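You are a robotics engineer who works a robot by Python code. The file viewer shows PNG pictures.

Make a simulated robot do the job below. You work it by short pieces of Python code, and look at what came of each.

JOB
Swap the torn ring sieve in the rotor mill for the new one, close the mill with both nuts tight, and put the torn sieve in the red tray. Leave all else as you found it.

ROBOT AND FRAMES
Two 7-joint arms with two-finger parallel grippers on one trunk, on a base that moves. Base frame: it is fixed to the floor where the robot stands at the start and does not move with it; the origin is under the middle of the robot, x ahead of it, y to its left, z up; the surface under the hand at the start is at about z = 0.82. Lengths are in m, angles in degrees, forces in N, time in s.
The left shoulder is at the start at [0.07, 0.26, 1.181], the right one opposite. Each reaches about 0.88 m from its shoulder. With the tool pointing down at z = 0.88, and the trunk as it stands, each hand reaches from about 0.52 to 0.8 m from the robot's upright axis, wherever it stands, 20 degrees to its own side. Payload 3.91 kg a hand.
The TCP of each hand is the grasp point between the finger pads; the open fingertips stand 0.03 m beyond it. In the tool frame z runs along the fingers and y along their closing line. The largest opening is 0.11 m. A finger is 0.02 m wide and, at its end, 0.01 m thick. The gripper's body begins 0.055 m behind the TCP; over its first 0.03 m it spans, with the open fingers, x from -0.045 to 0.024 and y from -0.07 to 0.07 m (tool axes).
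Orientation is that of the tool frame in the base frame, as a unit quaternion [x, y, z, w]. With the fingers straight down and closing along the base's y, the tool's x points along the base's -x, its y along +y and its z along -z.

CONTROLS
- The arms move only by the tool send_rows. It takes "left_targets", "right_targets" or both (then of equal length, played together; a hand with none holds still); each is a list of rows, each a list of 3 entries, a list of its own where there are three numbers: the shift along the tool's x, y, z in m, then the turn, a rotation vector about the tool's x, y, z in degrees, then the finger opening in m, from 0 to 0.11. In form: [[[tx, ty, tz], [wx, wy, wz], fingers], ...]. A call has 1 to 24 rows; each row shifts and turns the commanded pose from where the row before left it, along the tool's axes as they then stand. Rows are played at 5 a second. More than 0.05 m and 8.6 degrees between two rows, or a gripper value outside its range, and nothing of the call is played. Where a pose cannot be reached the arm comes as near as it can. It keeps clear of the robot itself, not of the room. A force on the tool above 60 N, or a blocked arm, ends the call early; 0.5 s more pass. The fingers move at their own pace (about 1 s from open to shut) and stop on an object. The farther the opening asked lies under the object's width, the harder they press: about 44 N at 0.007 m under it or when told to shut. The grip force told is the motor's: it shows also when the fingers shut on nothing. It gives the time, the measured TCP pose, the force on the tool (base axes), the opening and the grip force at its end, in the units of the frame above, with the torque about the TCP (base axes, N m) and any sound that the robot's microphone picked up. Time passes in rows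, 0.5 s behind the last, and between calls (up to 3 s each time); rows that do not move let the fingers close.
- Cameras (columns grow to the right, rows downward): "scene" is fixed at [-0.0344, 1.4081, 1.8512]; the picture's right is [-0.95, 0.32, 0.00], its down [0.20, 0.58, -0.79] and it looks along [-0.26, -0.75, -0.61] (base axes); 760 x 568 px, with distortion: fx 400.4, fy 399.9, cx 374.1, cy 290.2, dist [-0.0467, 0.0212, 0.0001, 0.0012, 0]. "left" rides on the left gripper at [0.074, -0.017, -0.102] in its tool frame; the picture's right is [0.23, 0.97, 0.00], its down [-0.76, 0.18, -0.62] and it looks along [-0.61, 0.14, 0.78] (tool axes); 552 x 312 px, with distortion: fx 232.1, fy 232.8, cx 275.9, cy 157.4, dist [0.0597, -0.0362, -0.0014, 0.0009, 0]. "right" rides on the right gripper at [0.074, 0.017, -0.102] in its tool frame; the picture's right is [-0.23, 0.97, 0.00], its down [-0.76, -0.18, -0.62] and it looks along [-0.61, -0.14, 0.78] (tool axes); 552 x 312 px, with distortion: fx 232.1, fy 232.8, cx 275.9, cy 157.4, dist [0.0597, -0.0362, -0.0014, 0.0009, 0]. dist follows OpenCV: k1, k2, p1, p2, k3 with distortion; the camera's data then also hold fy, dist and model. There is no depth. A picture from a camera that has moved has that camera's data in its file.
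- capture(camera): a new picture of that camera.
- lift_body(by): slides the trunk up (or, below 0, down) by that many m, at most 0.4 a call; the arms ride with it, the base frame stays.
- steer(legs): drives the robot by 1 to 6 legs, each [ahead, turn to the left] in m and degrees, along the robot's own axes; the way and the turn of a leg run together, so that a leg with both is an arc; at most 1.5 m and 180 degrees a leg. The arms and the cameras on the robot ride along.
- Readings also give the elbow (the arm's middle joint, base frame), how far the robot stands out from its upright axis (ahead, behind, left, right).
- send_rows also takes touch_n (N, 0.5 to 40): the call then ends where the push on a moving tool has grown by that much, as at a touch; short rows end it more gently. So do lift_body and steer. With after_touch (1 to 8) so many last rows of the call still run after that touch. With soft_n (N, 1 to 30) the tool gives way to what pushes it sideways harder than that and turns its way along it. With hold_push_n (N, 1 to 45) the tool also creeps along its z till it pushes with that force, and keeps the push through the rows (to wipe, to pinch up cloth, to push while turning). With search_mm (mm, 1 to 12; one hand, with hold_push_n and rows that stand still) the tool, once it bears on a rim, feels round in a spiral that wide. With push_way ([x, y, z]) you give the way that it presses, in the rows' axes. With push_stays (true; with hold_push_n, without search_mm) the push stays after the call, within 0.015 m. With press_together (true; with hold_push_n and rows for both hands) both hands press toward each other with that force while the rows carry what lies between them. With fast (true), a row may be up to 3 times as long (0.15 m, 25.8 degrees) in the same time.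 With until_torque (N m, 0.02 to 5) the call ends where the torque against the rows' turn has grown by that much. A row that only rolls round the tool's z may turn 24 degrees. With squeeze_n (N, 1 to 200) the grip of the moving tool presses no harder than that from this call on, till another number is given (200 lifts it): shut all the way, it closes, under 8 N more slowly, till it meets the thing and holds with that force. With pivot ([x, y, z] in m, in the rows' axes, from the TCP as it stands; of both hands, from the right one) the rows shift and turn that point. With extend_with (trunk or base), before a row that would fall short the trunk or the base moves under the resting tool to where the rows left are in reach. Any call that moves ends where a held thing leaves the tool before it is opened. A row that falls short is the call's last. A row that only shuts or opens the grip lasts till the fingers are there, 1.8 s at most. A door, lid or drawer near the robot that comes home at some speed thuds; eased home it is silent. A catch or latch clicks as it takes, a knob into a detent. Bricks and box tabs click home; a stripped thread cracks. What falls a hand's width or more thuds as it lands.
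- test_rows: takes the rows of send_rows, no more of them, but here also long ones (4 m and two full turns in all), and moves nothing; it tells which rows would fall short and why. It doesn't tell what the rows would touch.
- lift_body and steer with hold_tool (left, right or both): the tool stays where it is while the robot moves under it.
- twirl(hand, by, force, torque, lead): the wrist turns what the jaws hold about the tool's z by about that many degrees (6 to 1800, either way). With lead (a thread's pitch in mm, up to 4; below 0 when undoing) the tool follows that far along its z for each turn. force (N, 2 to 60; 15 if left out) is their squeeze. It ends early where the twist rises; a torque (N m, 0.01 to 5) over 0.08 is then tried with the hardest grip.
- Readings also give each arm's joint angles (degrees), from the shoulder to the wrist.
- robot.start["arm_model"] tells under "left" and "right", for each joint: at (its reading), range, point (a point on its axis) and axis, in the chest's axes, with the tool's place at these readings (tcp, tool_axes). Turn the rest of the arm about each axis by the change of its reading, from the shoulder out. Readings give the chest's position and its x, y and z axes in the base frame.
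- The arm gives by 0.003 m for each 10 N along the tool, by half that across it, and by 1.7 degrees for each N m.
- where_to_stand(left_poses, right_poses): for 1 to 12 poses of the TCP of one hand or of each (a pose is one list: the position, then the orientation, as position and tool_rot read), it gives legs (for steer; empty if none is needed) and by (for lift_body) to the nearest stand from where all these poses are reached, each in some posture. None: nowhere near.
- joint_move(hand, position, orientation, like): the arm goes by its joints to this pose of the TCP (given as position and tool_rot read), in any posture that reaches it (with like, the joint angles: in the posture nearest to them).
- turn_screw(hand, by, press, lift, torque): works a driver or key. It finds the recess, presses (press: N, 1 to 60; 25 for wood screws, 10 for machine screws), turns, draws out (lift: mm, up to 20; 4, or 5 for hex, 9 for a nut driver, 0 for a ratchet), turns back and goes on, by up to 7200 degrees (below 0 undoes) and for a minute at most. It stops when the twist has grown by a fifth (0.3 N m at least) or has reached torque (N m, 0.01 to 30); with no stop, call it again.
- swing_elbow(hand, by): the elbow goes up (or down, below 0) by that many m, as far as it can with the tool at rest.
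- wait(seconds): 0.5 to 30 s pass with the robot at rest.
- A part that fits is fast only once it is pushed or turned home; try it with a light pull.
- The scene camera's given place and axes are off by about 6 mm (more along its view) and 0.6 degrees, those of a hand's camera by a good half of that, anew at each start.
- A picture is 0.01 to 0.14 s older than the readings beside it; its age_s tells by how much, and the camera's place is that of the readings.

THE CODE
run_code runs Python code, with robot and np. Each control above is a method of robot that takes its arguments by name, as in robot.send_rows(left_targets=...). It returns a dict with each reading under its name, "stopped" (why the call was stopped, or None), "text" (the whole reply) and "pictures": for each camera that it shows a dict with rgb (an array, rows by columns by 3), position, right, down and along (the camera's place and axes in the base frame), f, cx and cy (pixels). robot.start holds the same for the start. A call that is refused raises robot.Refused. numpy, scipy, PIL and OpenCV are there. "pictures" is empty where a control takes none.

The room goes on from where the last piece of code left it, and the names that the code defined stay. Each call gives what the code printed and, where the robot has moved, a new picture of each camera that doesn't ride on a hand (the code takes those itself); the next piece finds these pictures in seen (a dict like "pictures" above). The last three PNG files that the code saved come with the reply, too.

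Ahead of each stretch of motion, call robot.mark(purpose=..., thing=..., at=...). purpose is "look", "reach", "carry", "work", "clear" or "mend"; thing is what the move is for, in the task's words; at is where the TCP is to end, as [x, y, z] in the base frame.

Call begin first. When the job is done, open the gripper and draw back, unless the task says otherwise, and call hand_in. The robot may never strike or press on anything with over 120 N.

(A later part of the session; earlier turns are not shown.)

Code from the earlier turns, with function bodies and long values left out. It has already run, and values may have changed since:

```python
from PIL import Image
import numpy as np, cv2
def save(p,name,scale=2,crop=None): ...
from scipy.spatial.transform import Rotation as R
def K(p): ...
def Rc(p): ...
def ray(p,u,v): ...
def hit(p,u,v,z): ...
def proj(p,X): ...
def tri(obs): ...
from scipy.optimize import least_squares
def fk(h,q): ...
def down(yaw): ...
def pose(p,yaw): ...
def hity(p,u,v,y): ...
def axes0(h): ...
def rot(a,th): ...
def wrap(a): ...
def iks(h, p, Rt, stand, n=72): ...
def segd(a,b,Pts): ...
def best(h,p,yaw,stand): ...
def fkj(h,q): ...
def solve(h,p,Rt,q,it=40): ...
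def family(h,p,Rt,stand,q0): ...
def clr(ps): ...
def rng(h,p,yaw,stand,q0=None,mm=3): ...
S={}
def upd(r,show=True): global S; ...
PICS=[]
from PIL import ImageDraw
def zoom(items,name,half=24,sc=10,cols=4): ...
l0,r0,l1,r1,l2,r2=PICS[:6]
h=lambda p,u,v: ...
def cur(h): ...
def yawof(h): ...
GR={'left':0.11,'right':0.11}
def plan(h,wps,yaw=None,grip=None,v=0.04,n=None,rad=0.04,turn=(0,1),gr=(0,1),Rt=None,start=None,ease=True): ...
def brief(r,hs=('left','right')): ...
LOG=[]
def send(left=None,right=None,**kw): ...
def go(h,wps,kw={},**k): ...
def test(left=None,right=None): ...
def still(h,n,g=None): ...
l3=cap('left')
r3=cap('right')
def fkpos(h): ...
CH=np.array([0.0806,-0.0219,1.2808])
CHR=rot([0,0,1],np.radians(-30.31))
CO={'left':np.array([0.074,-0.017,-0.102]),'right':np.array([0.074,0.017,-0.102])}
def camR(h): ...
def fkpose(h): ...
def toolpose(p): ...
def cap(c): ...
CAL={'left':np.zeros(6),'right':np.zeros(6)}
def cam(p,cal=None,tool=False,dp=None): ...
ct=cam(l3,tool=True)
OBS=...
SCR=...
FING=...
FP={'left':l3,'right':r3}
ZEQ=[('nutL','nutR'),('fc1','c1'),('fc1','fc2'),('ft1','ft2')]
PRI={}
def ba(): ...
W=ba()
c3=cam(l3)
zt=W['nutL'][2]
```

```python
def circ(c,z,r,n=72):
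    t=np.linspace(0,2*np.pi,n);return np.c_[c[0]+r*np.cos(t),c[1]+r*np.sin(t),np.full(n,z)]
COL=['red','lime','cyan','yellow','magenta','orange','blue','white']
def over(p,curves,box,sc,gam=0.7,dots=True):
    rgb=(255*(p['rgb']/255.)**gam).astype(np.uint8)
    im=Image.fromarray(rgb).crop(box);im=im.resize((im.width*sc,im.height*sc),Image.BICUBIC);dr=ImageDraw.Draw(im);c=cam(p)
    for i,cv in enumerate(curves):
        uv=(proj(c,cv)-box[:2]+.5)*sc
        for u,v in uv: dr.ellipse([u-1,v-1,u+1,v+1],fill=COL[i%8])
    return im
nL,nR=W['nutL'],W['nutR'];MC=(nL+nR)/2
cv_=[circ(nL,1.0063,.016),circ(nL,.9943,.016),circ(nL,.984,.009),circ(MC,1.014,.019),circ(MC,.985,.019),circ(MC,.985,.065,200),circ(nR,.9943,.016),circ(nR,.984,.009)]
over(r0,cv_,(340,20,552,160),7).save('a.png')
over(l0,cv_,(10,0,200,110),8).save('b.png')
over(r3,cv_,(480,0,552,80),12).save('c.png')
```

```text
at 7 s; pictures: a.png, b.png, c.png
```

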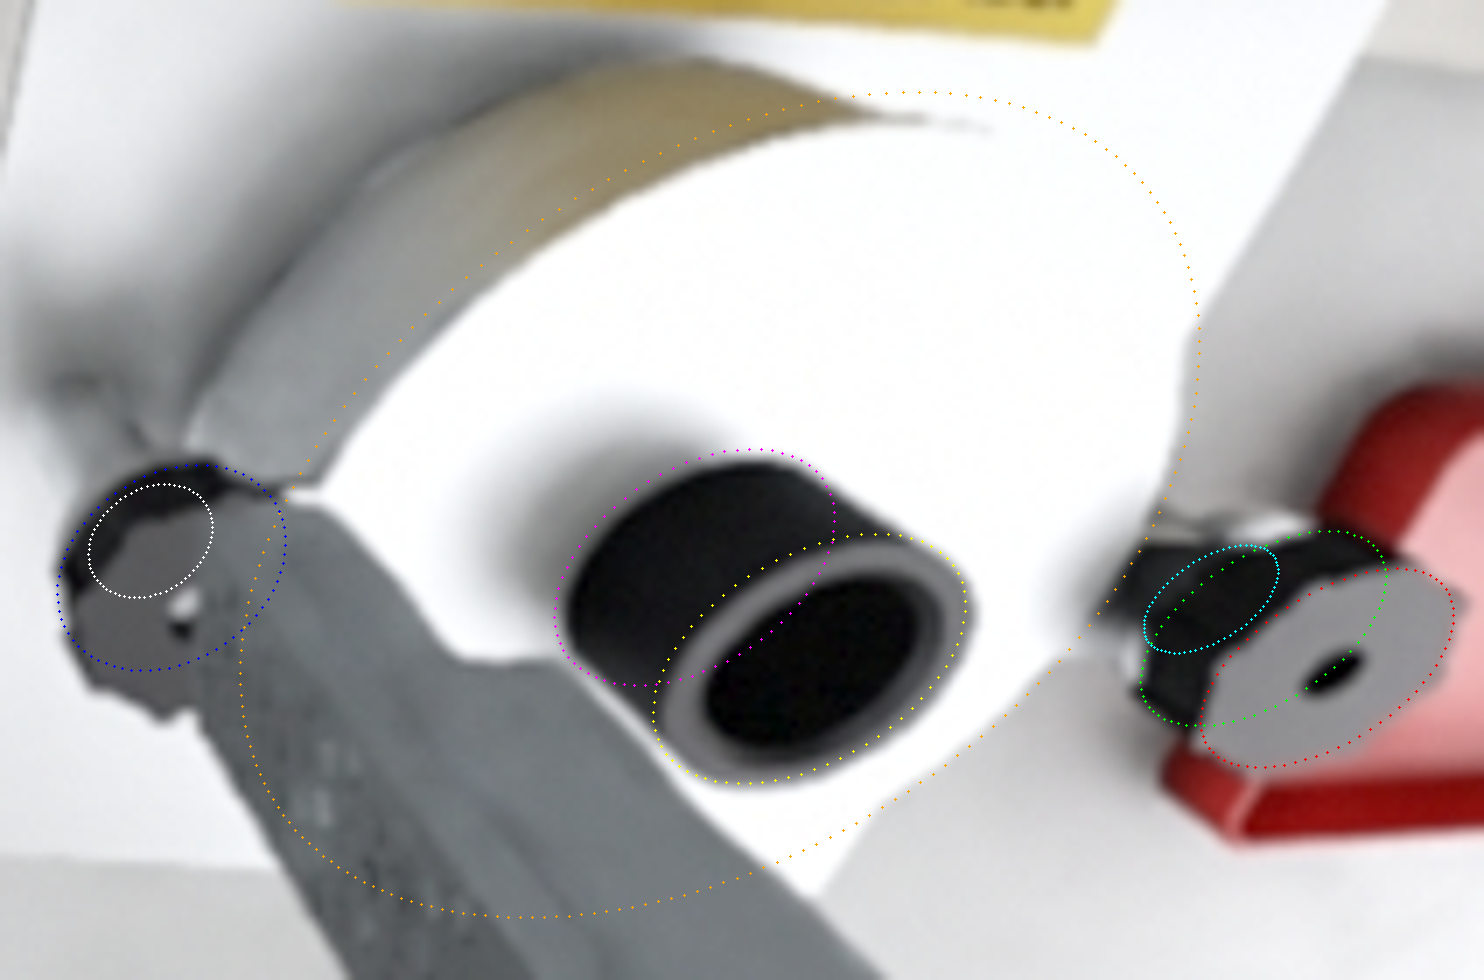

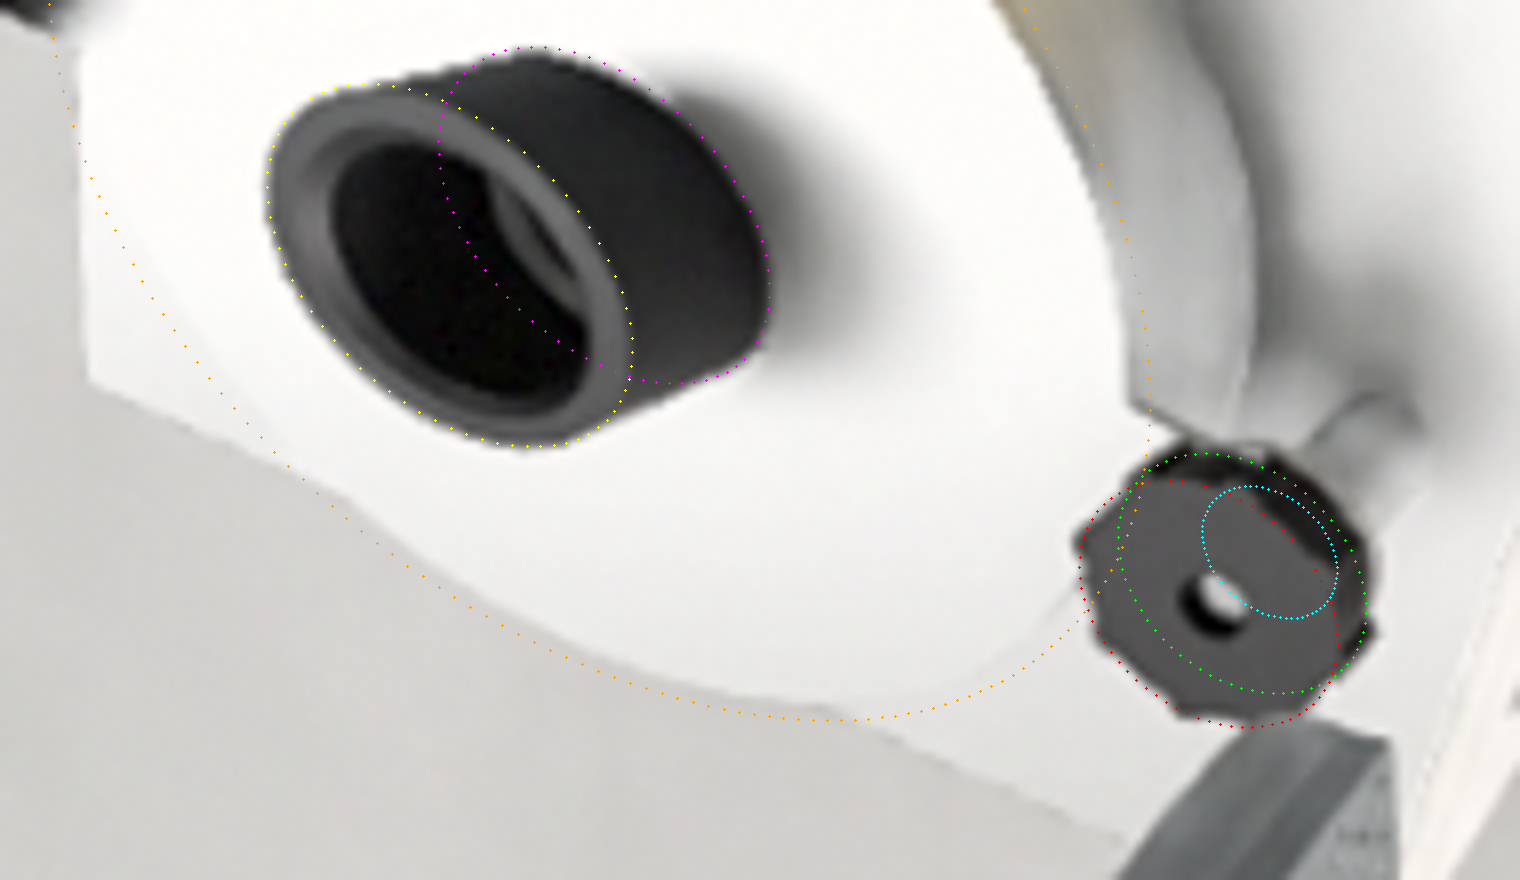

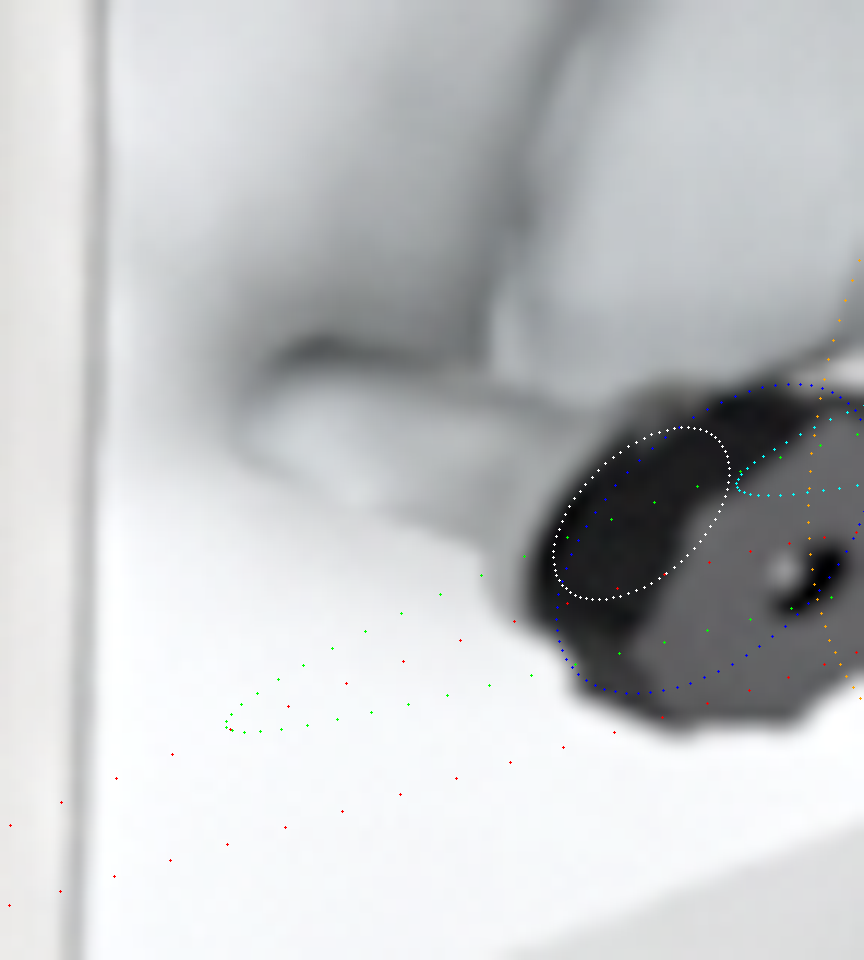

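```python
def est(h):
    p=cap(h);p['tp']=toolpose(p);return p['tp']
def mv(h,wps,kw={},**k): return send(**{h:plan(h,wps,start=est(h),**k)},**kw)
def show(p):
    p['tp']=toolpose(p);t,Rt=p['tp'];x=Rt.apply([-1,0,0]);print('fused',p['cam'],p['id'],t,'yaw %.1f'%np.degrees(np.arctan2(x[1],x[0])),'lean',np.round(np.degrees(Rt.apply([0,0,1])[:2]),2))
robot.mark(purpose='reach',thing='left nut',at=[float(nL[0]),float(nL[1]),1.020])
mv('left',[[nL[0],nL[1],1.05],[nL[0],nL[1],1.020]],yaw=50.5,grip=0.048,v=0.02)
l4=cap('left');show(l4)
over(l4,[circ(nL,1.0063,.016),circ(nL,1.0063,.0043,24)],(200,60,360,200),7).save('a.png')
```

```text
t 8.8 stopped None {"left joints allow a turn about the tool's z of": [90.0, -250.0]}
  left [0.4867, -0.175, 1.0205] yaw 50.9 lean [0.41 0.2 ] F [-0.4, -0.8, -0.3] T [0.02, -0.01, 0.01] w 0.0479 gf 0.0 q [116.0, 3.5, -125.7, 116.9, -49.6, 9.3, -80.5] el [0.5733, -0.0088, 1.4317]
   {"left joints allow a turn about the tool's z of": [90.0, -250.0]}
fused left 9 [ 0.4873 -0.1755  1.0202] yaw 50.9 lean [0.42 0.25]
at 9 s; pictures: scene, a.png
```

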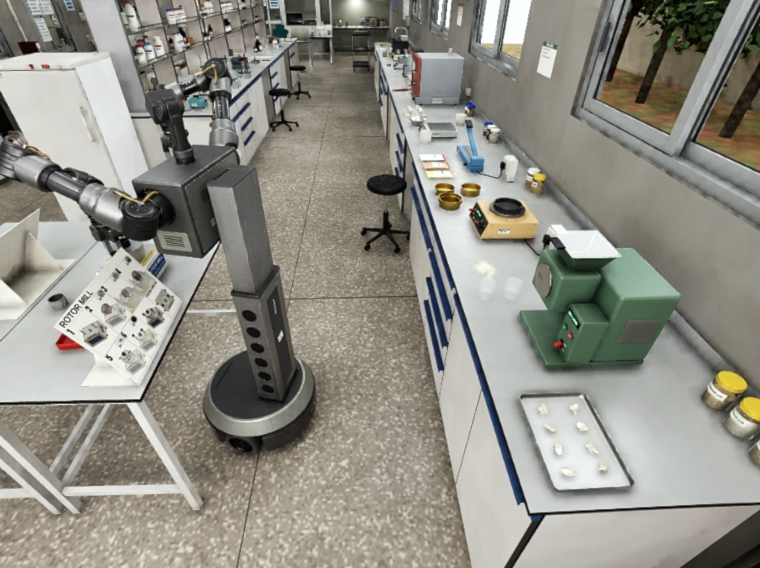

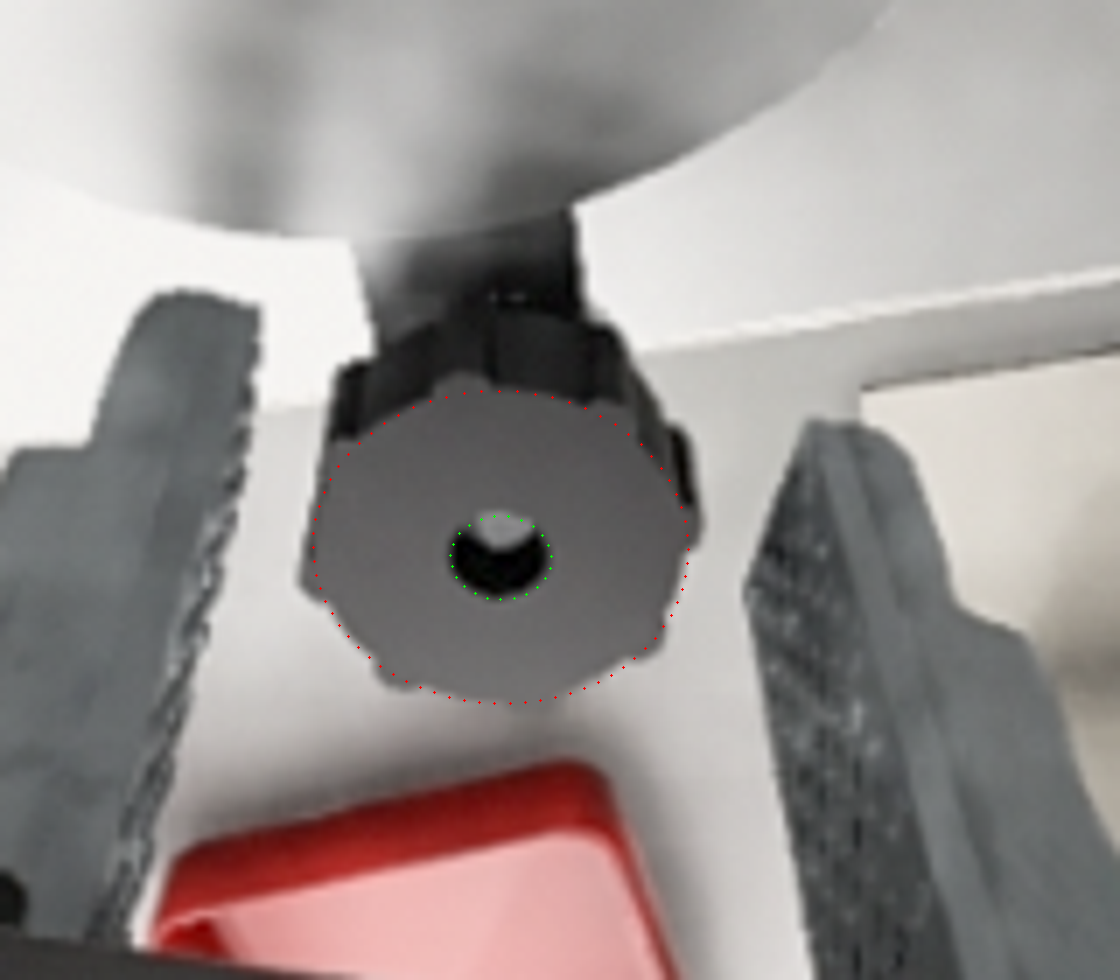

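```python
OBS['nutL'].append((l4,270.9,138.8))
mv('left',[[nL[0],nL[1]-0.0003,1.020]],yaw=50.5,grip=0.042,n=1)
show(cap('left'))
robot.mark(purpose='work',thing='left nut',at=[float(nL[0]),float(nL[1]),1.035])
r=upd(robot.twirl(hand='left',by=-360,force=20,torque=1.5,lead=-1.25))
l5=cap('left');show(l5)
over(l5,[circ(nL,1.0063,.016),circ(nL,1.0063,.0043,24)],(200,60,360,200),7).save('a.png')
```

```text
t 9.6 stopped None {"left joints allow a turn about the tool's z of": [90.0, -260.0]}
  left [0.4893, -0.1746, 1.0201] yaw 50.3 lean [-0.15  0.06] F [0.4, 0.1, 0.7] T [-0.05, -0.03, 0.01] w 0.0419 gf 0.0 q [115.8, 4.2, -125.8, 116.6, -49.2, 9.5, -81.8] el [0.5726, -0.0069, 1.4309]
   {"left joints allow a turn about the tool's z of": [90.0, -260.0]}
fused left 11 [ 0.4892 -0.1751  1.0195] yaw 50.3 lean [-0.19 -0.01]
t: 22.9
left_position: [0.4886, -0.1763, 1.0225]
left_tool_rot: [0.904, 0.426, -0.003, 0.004]
left_ft_force: [-0.7, 0.4, 0.9]
left_mean force: [-0.14, 0.59, -1.71]
left_wrist_torque: [0.01, 0.01, 0.01]
left_width: 0.0451
left_gripper_force: 0.2
left_joint angles: [101.4, 11.0, -104.4, 115.3, -73.7, 4.8, 94.5]
left_elbow: [0.6133, 0.0174, 1.3503]
right_position: [0.2109, -0.5763, 1.2205]
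right_tool_rot: [0.262, 0.965, 0.0, 0.0]
right_ft_force: [0.6, -0.4, 0.4]
right_mean force: [0.06, -0.13, 0.18]
right_wrist_torque: [0.04, 0.01, -0.01]
right_width: 0.1101
right_gripper_force: 0.0
right_joint angles: [-15.1, 135.8, 21.4, 123.4, -62.3, 35.4, 147.5]
right_elbow: [-0.0345, -0.5547, 1.546]
trunk travel left (down, up): [-0.792, 0.148]
robot x, y, heading: [0.0772, -0.0254, -30.5]
stands out: [0.506, 0.284, 0.372, 0.599]
chest position: [0.0796, -0.0216, 1.2822]
chest axes: [[0.8635, -0.5044, -0.0001], [0.5044, 0.8635, 0.0002], [0.0, -0.0003, 1.0]]
fingers rolled: -360.0
strokes: 3
fused left 12 [ 0.4891 -0.1758  1.0213] yaw -129.5 lean [-0.18 -0.54]
at 23 s; pictures: scene, a.png
```

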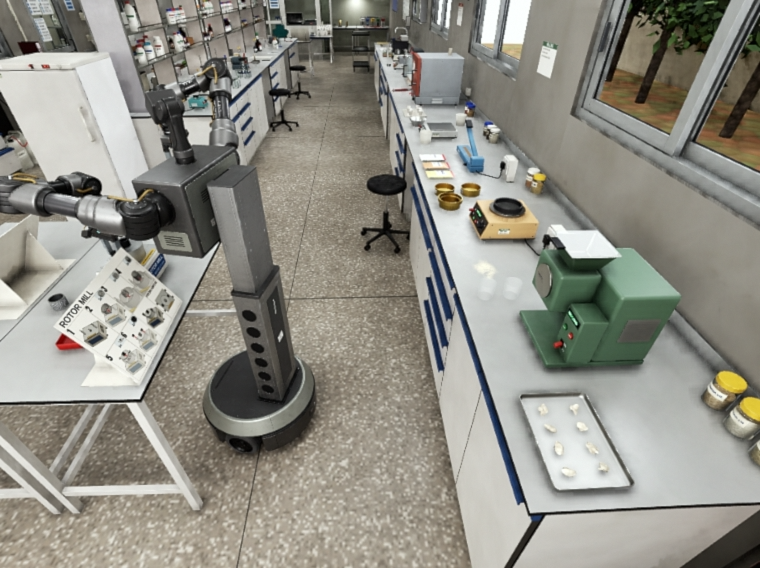

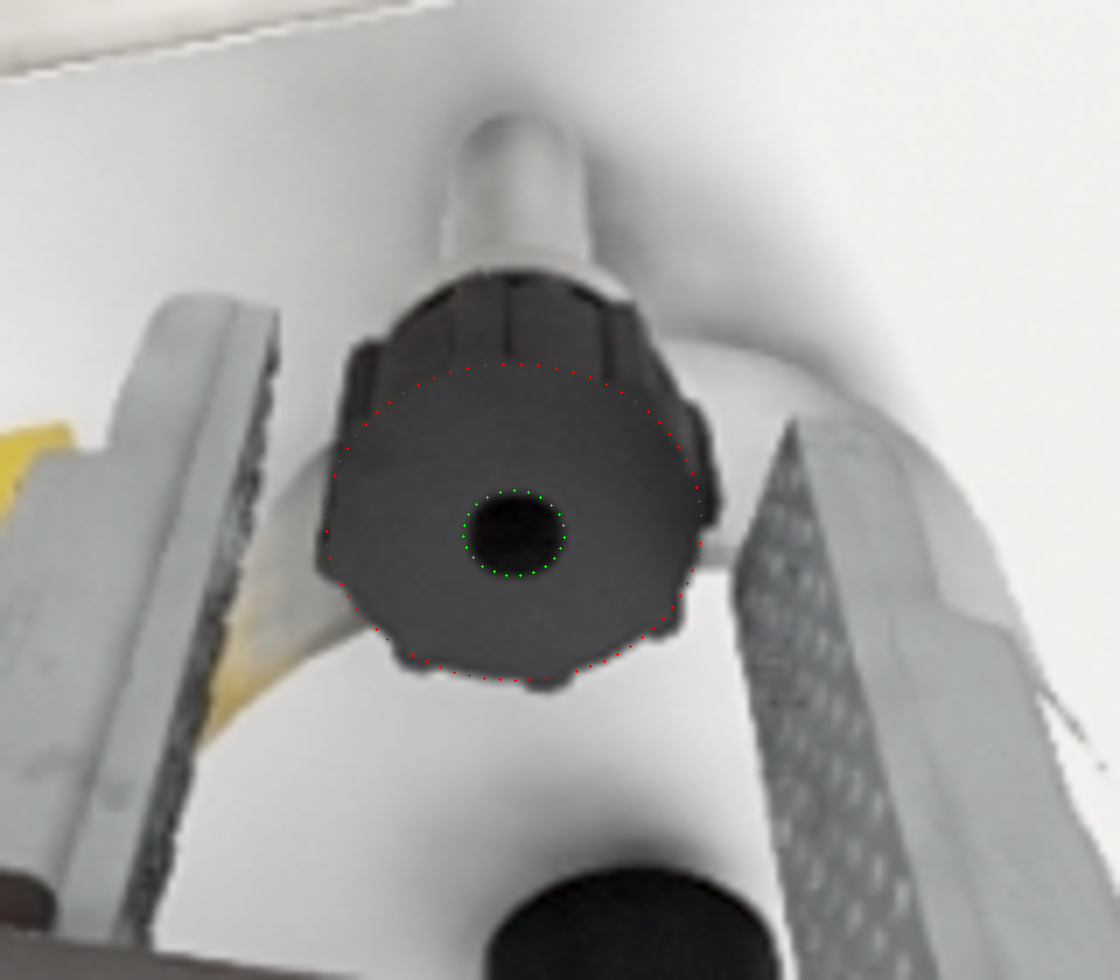

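```python
def enh(p,box,sc,lo=0,hi=60):
    a=np.clip((p['rgb'].astype(float)-lo)/(hi-lo),0,1)*255
    im=Image.fromarray(a.astype(np.uint8)).crop(box);return im.resize((im.width*sc,im.height*sc),Image.BICUBIC)
def side(ims,name):
    out=Image.new('RGB',(sum(i.width for i in ims),max(i.height for i in ims)));x=0
    for i in ims: out.paste(i,(x,0));x+=i.width
    out.save(name)
side([enh(l4,(235,90,310,170),10,0,100),enh(l5,(235,90,310,170),10,0,50)],'a.png');save(l5,'b.png',2.5)
```

```text
at 23 s; pictures: a.png, b.png
```

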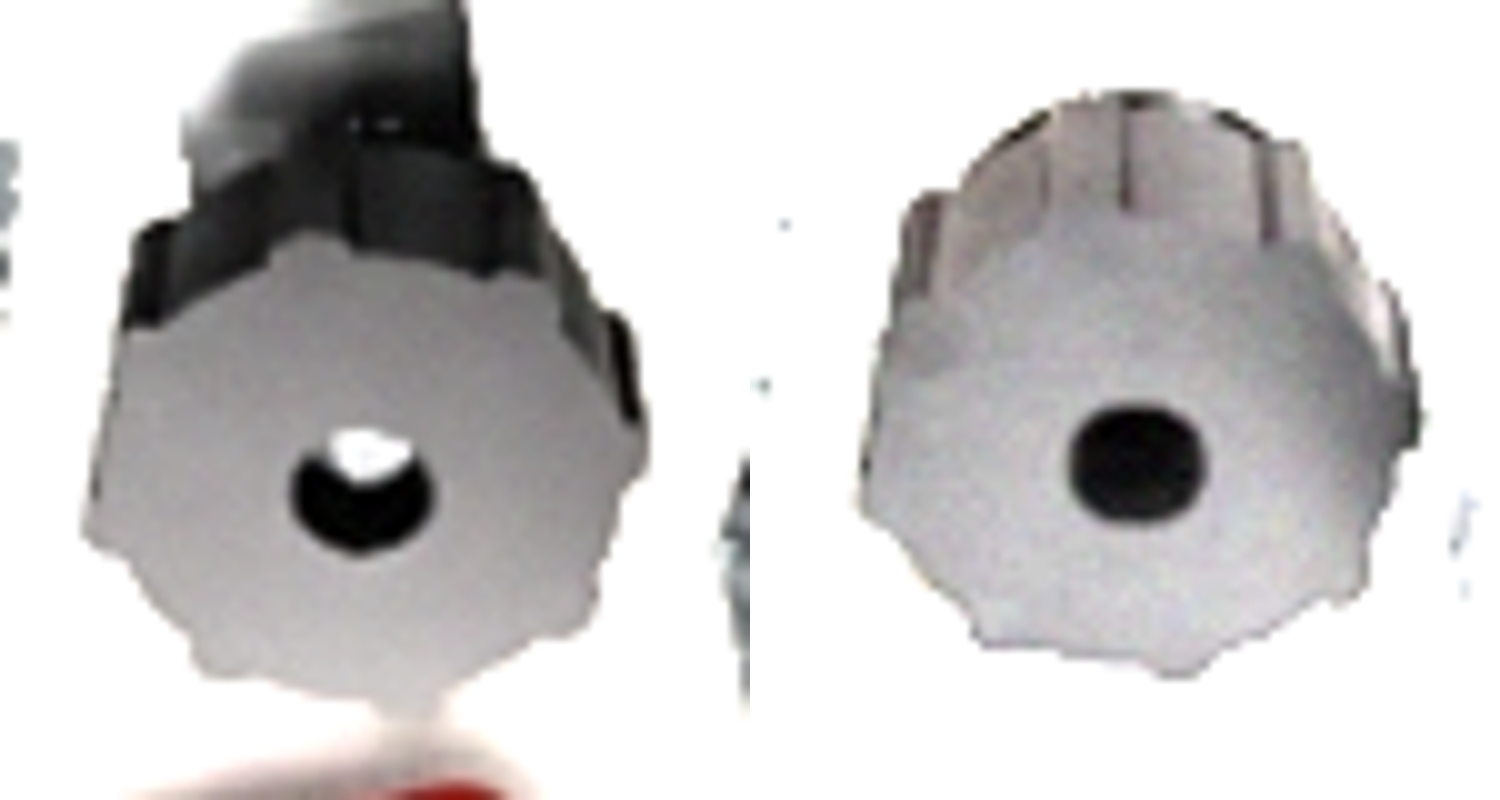

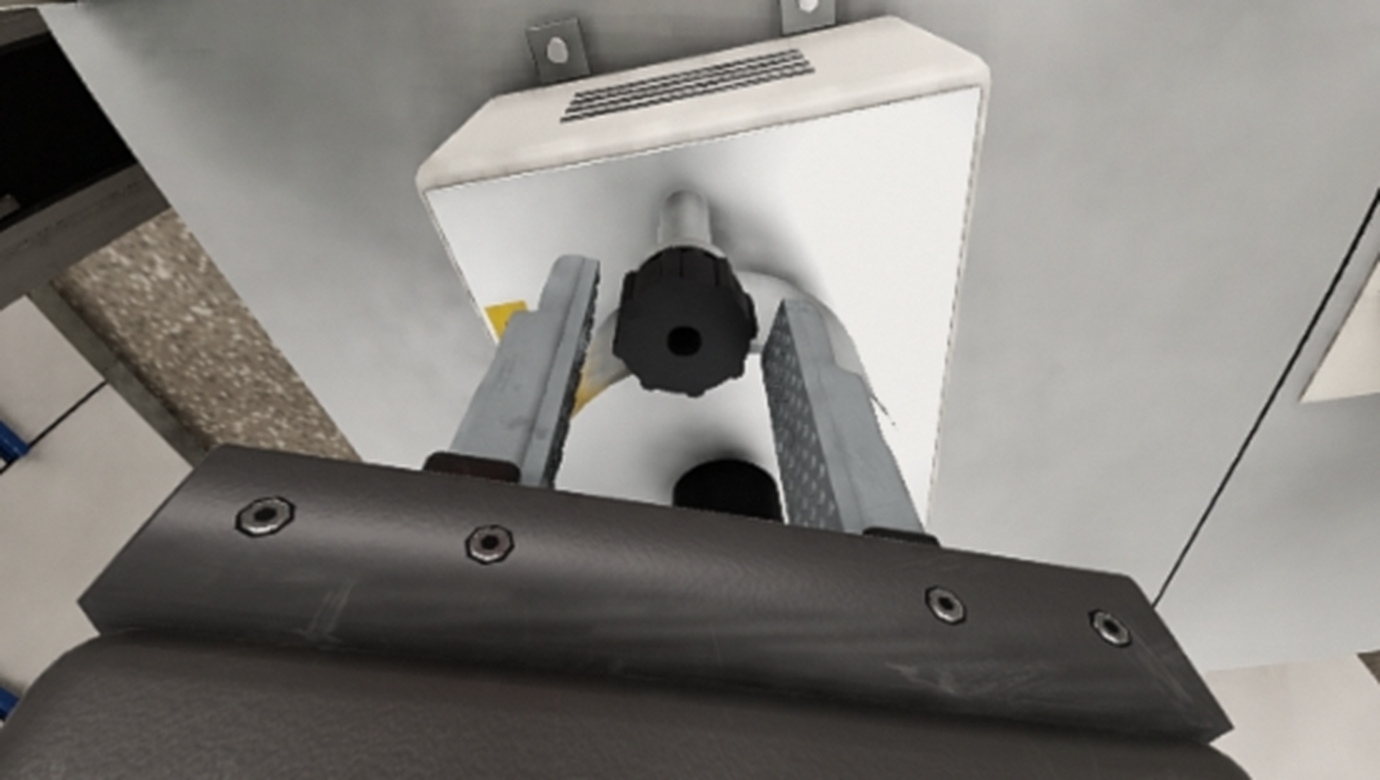

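```python
r=upd(robot.twirl(hand='left',by=-1080,force=20,torque=1.5,lead=-1.25),False);brief(r,['left'])
l6=cap('left');show(l6)
z=1.0063+l6['tp'][0][2]-1.020
over(l6,[circ(nL,z,.016),circ(nL,z,.0043,24)],(200,60,360,200),7).save('a.png')
```

```text
t 56.0 stopped it has come off its thread and is still held {'fingers rolled': -770.0, 'strokes': 5}
  left [0.489, -0.1768, 1.0288] yaw -79.6 lean [0.47 0.21] F [-0.2, 1.5, -0.8] T [-0.01, 0.01, -0.02] w 0.029 gf 16.6 q [100.4, 10.9, -100.8, 115.1, -78.1, 5.3, 144.4] el [0.6121, 0.0162, 1.3459]
fused left 13 [ 0.4892 -0.1761  1.0291] yaw -79.7 lean [0.46 0.16]
at 56 s; pictures: scene, a.png
```

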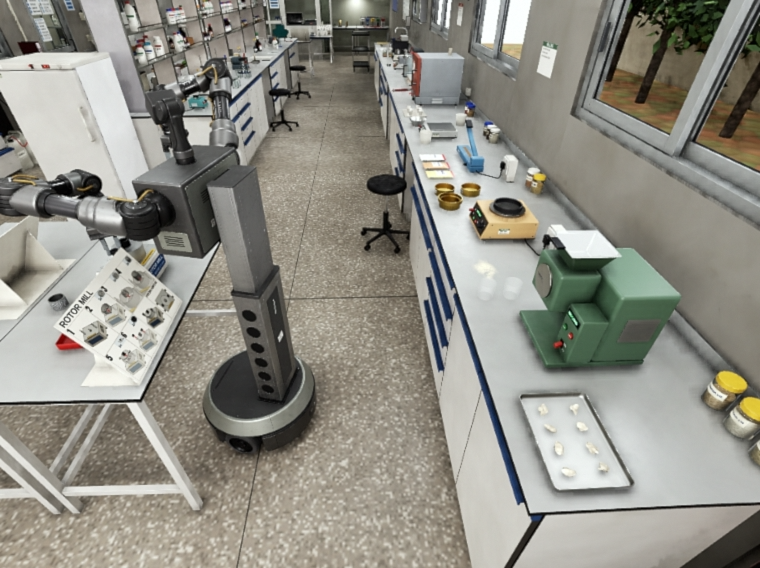

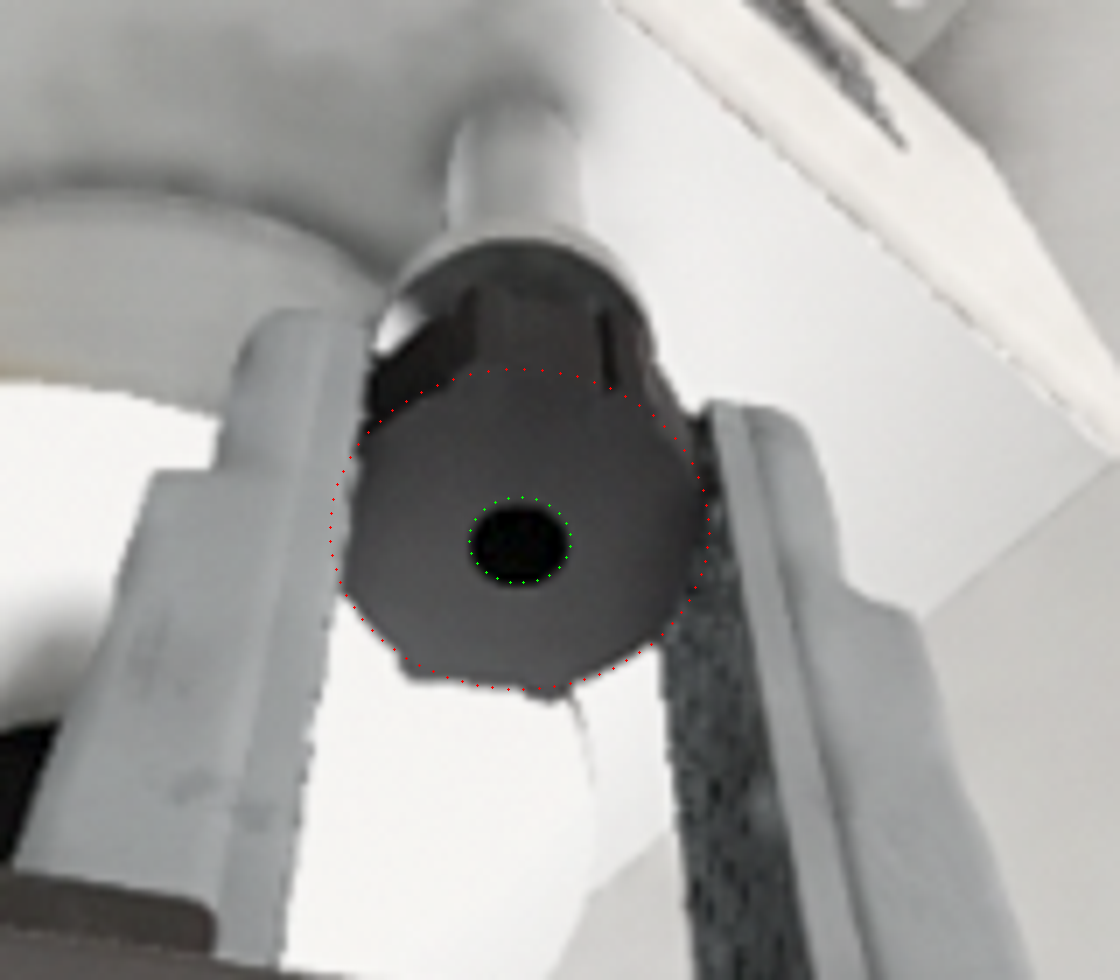

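```python
PL=np.array([0.668,-0.255])
t0,R0_=est('left');GR['left']=0.02
rows=plan('left',[[t0[0],t0[1],1.052]],start=(t0,R0_),n=2,ease=False)
rows+=plan('left',[[t0[0]+0.01,t0[1],1.075],[PL[0],PL[1],1.06],[PL[0],PL[1],0.866]],start=(np.array([t0[0],t0[1],1.052]),R0_),yaw=170,turn=(0,0.95),rad=0.06,v=0.035)
if 'every row' in test(left=rows):
    robot.mark(purpose='carry',thing='left nut',at=[float(PL[0]),float(PL[1]),0.856])
    send(left=rows,squeeze_n=20)
    l7=cap('left');show(l7);save(l7,'a.png',2.5)
```

```text
18 every row is in reach
t 57.4 stopped stopped in row 5 (left hand): the held thing left the tool; the commanded pose is now the measured one {"left joints allow a turn about the tool's z of": [310.0, -40.0], 'heard': 'thud, thud', 'stopped in row 5 (left hand)': 'the held thing left the tool; the commanded pose is now the measured one'}
  left [0.5199, -0.1861, 1.0694] yaw -92.4 lean [ 0.49 -0.01] F [0.4, 0.5, -0.4] T [-0.04, 0.01, 0.03] w 0.021 gf 0.1 q [111.4, 10.8, -109.3, 110.7, -68.9, 14.0, 126.9] el [0.6003, 0.0256, 1.4072]
   {"left joints allow a turn about the tool's z of": [310.0, -40.0]}
fused left 15 [ 0.5197 -0.1863  1.0692] yaw -92.4 lean [ 0.51 -0.02]
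at 58 s; pictures: scene, a.png
```

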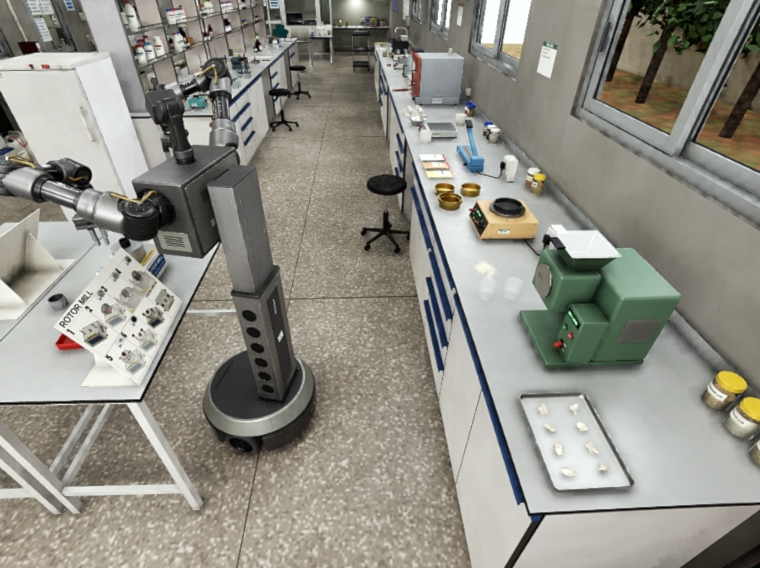

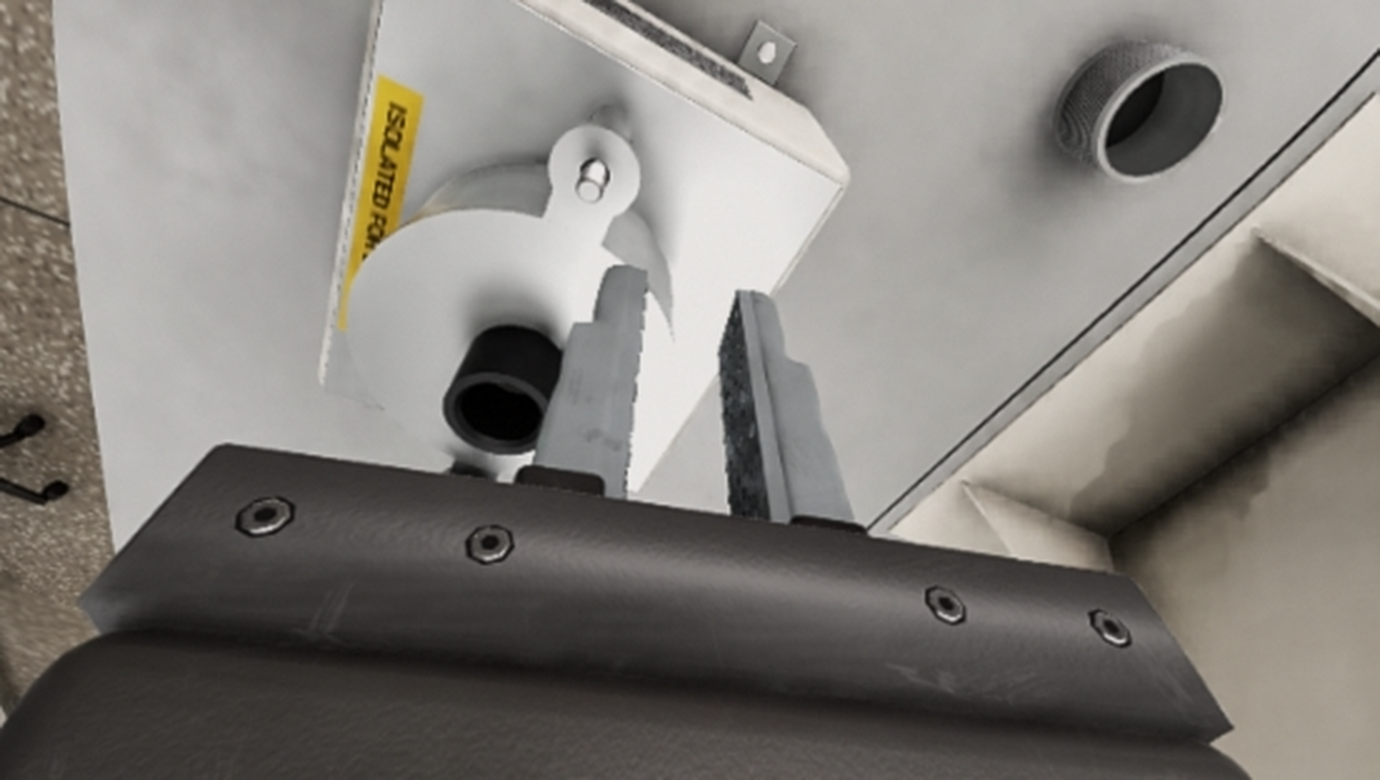

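```python
print(LOG[-1]['text'])
print(rows[:6])
s=cap('scene');r4=cap('right');l7b=cap('left')
save(s,'a.png',4,(0,180,340,540));save(r4,'b.png',2.5);save(l7b,'c.png',2.5)
```

```text
t: 57.4
left_position: [0.5199, -0.1861, 1.0694]
left_tool_rot: [0.722, 0.692, 0.003, 0.003]
left_ft_force: [0.4, 0.5, -0.4]
left_wrist_torque: [-0.04, 0.01, 0.03]
left_width: 0.021
left_gripper_force: 0.1
left_joint angles: [111.4, 10.8, -109.3, 110.7, -68.9, 14.0, 126.9]
left_elbow: [0.6003, 0.0256, 1.4072]
right_position: [0.2113, -0.5765, 1.2205]
right_tool_rot: [0.262, 0.965, 0.0, 0.0]
right_ft_force: [0.4, -0.1, 0.5]
right_wrist_torque: [0.0, 0.0, 0.01]
right_width: 0.1101
right_gripper_force: 0.0
right_joint angles: [-15.0, 135.8, 21.4, 123.4, -62.3, 35.5, 147.5]
right_elbow: [-0.0319, -0.5529, 1.5391]
left joints allow a turn about the tool's z of: [310.0, -40.0]
trunk travel left (down, up): [-0.791, 0.149]
robot x, y, heading: [0.0772, -0.0254, -30.5]
stands out: [0.523, 0.284, 0.371, 0.599]
chest position: [0.0808, -0.0229, 1.2816]
chest axes: [[0.8635, -0.5044, -0.0004], [0.5044, 0.8635, 0.0002], [0.0003, -0.0004, 1.0]]
heard: thud, thud
stopped in row 5 (left hand): the held thing left the tool; the commanded pose is now the measured one
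[[[1.5107215659733245e-05, 9.582169459019969e-05, -0.011429288907419441], [0.0, 0.0, 0.0], 0.02], [[1.5107215659733538e-05, 9.582169459020155e-05, -0.011429288907419663], [0.0, 0.0, 0.0], 0.02], [[-0.0009893125140675563, 0.004505603280478747, -0.00940584528944237], [0.007280760316138407, -0.01500485325597172, 3.2255100701958104], 0.02], [[-0.008430205297488997, 0.01681190030413766, -0.008217300425877212], [0.014561520632276817, -0.03000970651194344, 6.451020140391622], 0.02], [[-0.010761366419696921, 0.023862066676819695, -0.0012929737324992399], [0.018201900790346018, -0.03751213313992929, 8.063775175489528], 0.02], [[-0.007840159090107915, 0.024986515310305744, 0.0017250555365495403], [0.018201900790346018, -0.03751213313992929, 8.063775175489527], 0.02]]
at 58 s; pictures: a.png, b.png, c.png
```

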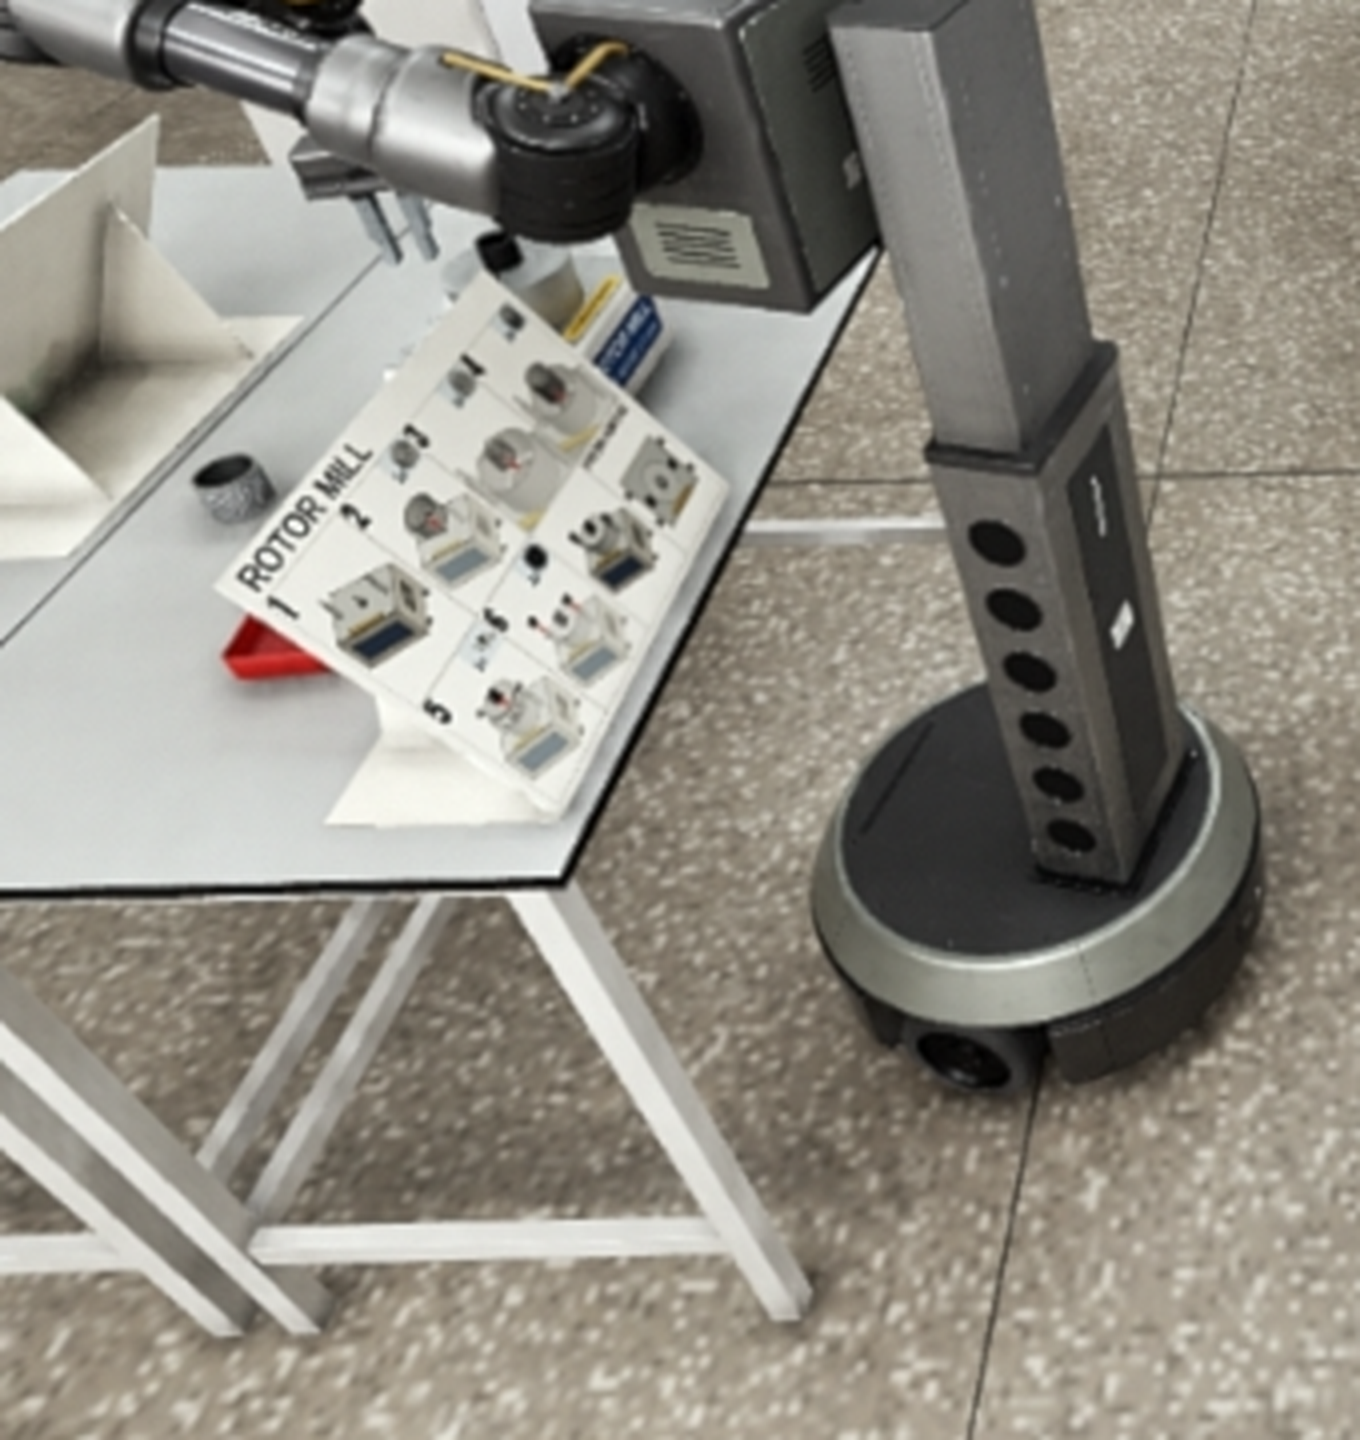

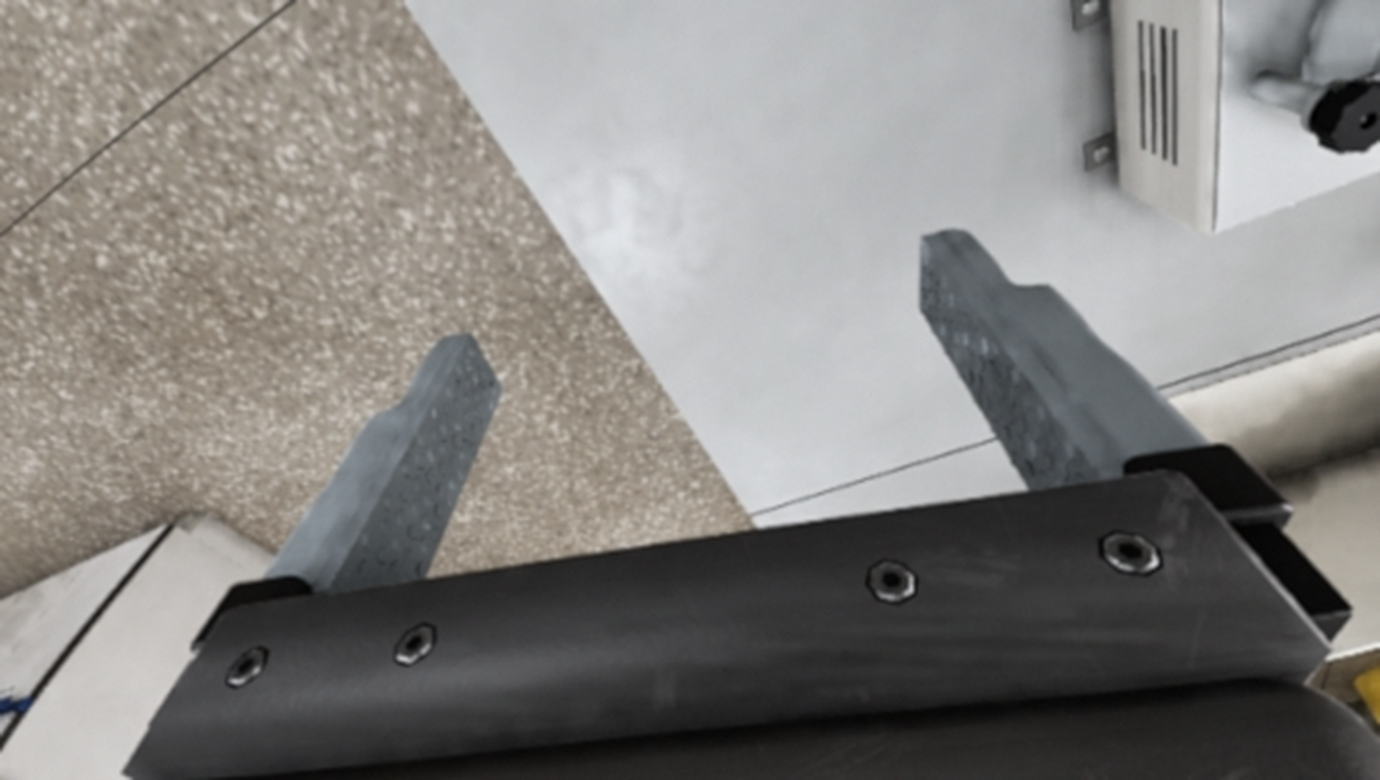

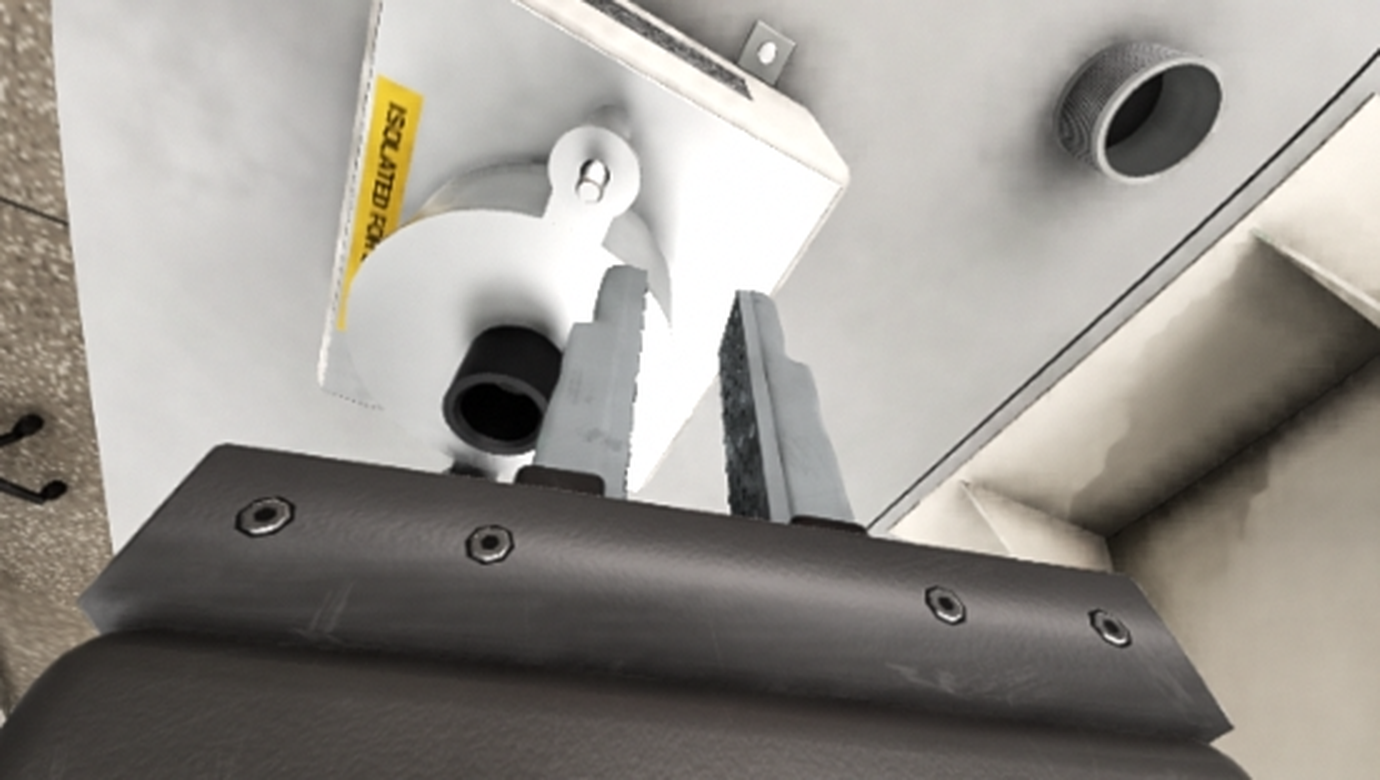

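```python
robot.mark(purpose='mend',thing='left nut',at=[0.61,-0.10,1.10])
mv('left',[[0.61,-0.10,1.10]],yaw=180,grip=0.06,kw=dict(squeeze_n=200))
l8=cap('left');show(l8);save(l8,'a.png',2.5)
```

```text
t 60.6 stopped None {"left joints allow a turn about the tool's z of": [200.0, -150.0]}
  left [0.6093, -0.1001, 1.1003] yaw 179.9 lean [ 0.11 -0.11] F [-0.3, -0.5, 0.5] T [-0.01, 0.0, 0.01] w 0.0603 gf 0.0 q [120.6, 25.1, -120.8, 111.4, -64.3, 19.5, 23.4] el [0.6116, 0.1281, 1.4454]
   {"left joints allow a turn about the tool's z of": [200.0, -150.0]}
fused left 20 [ 0.6091 -0.1003  1.1004] yaw 179.8 lean [ 0.06 -0.15]
at 61 s; pictures: scene, a.png
```

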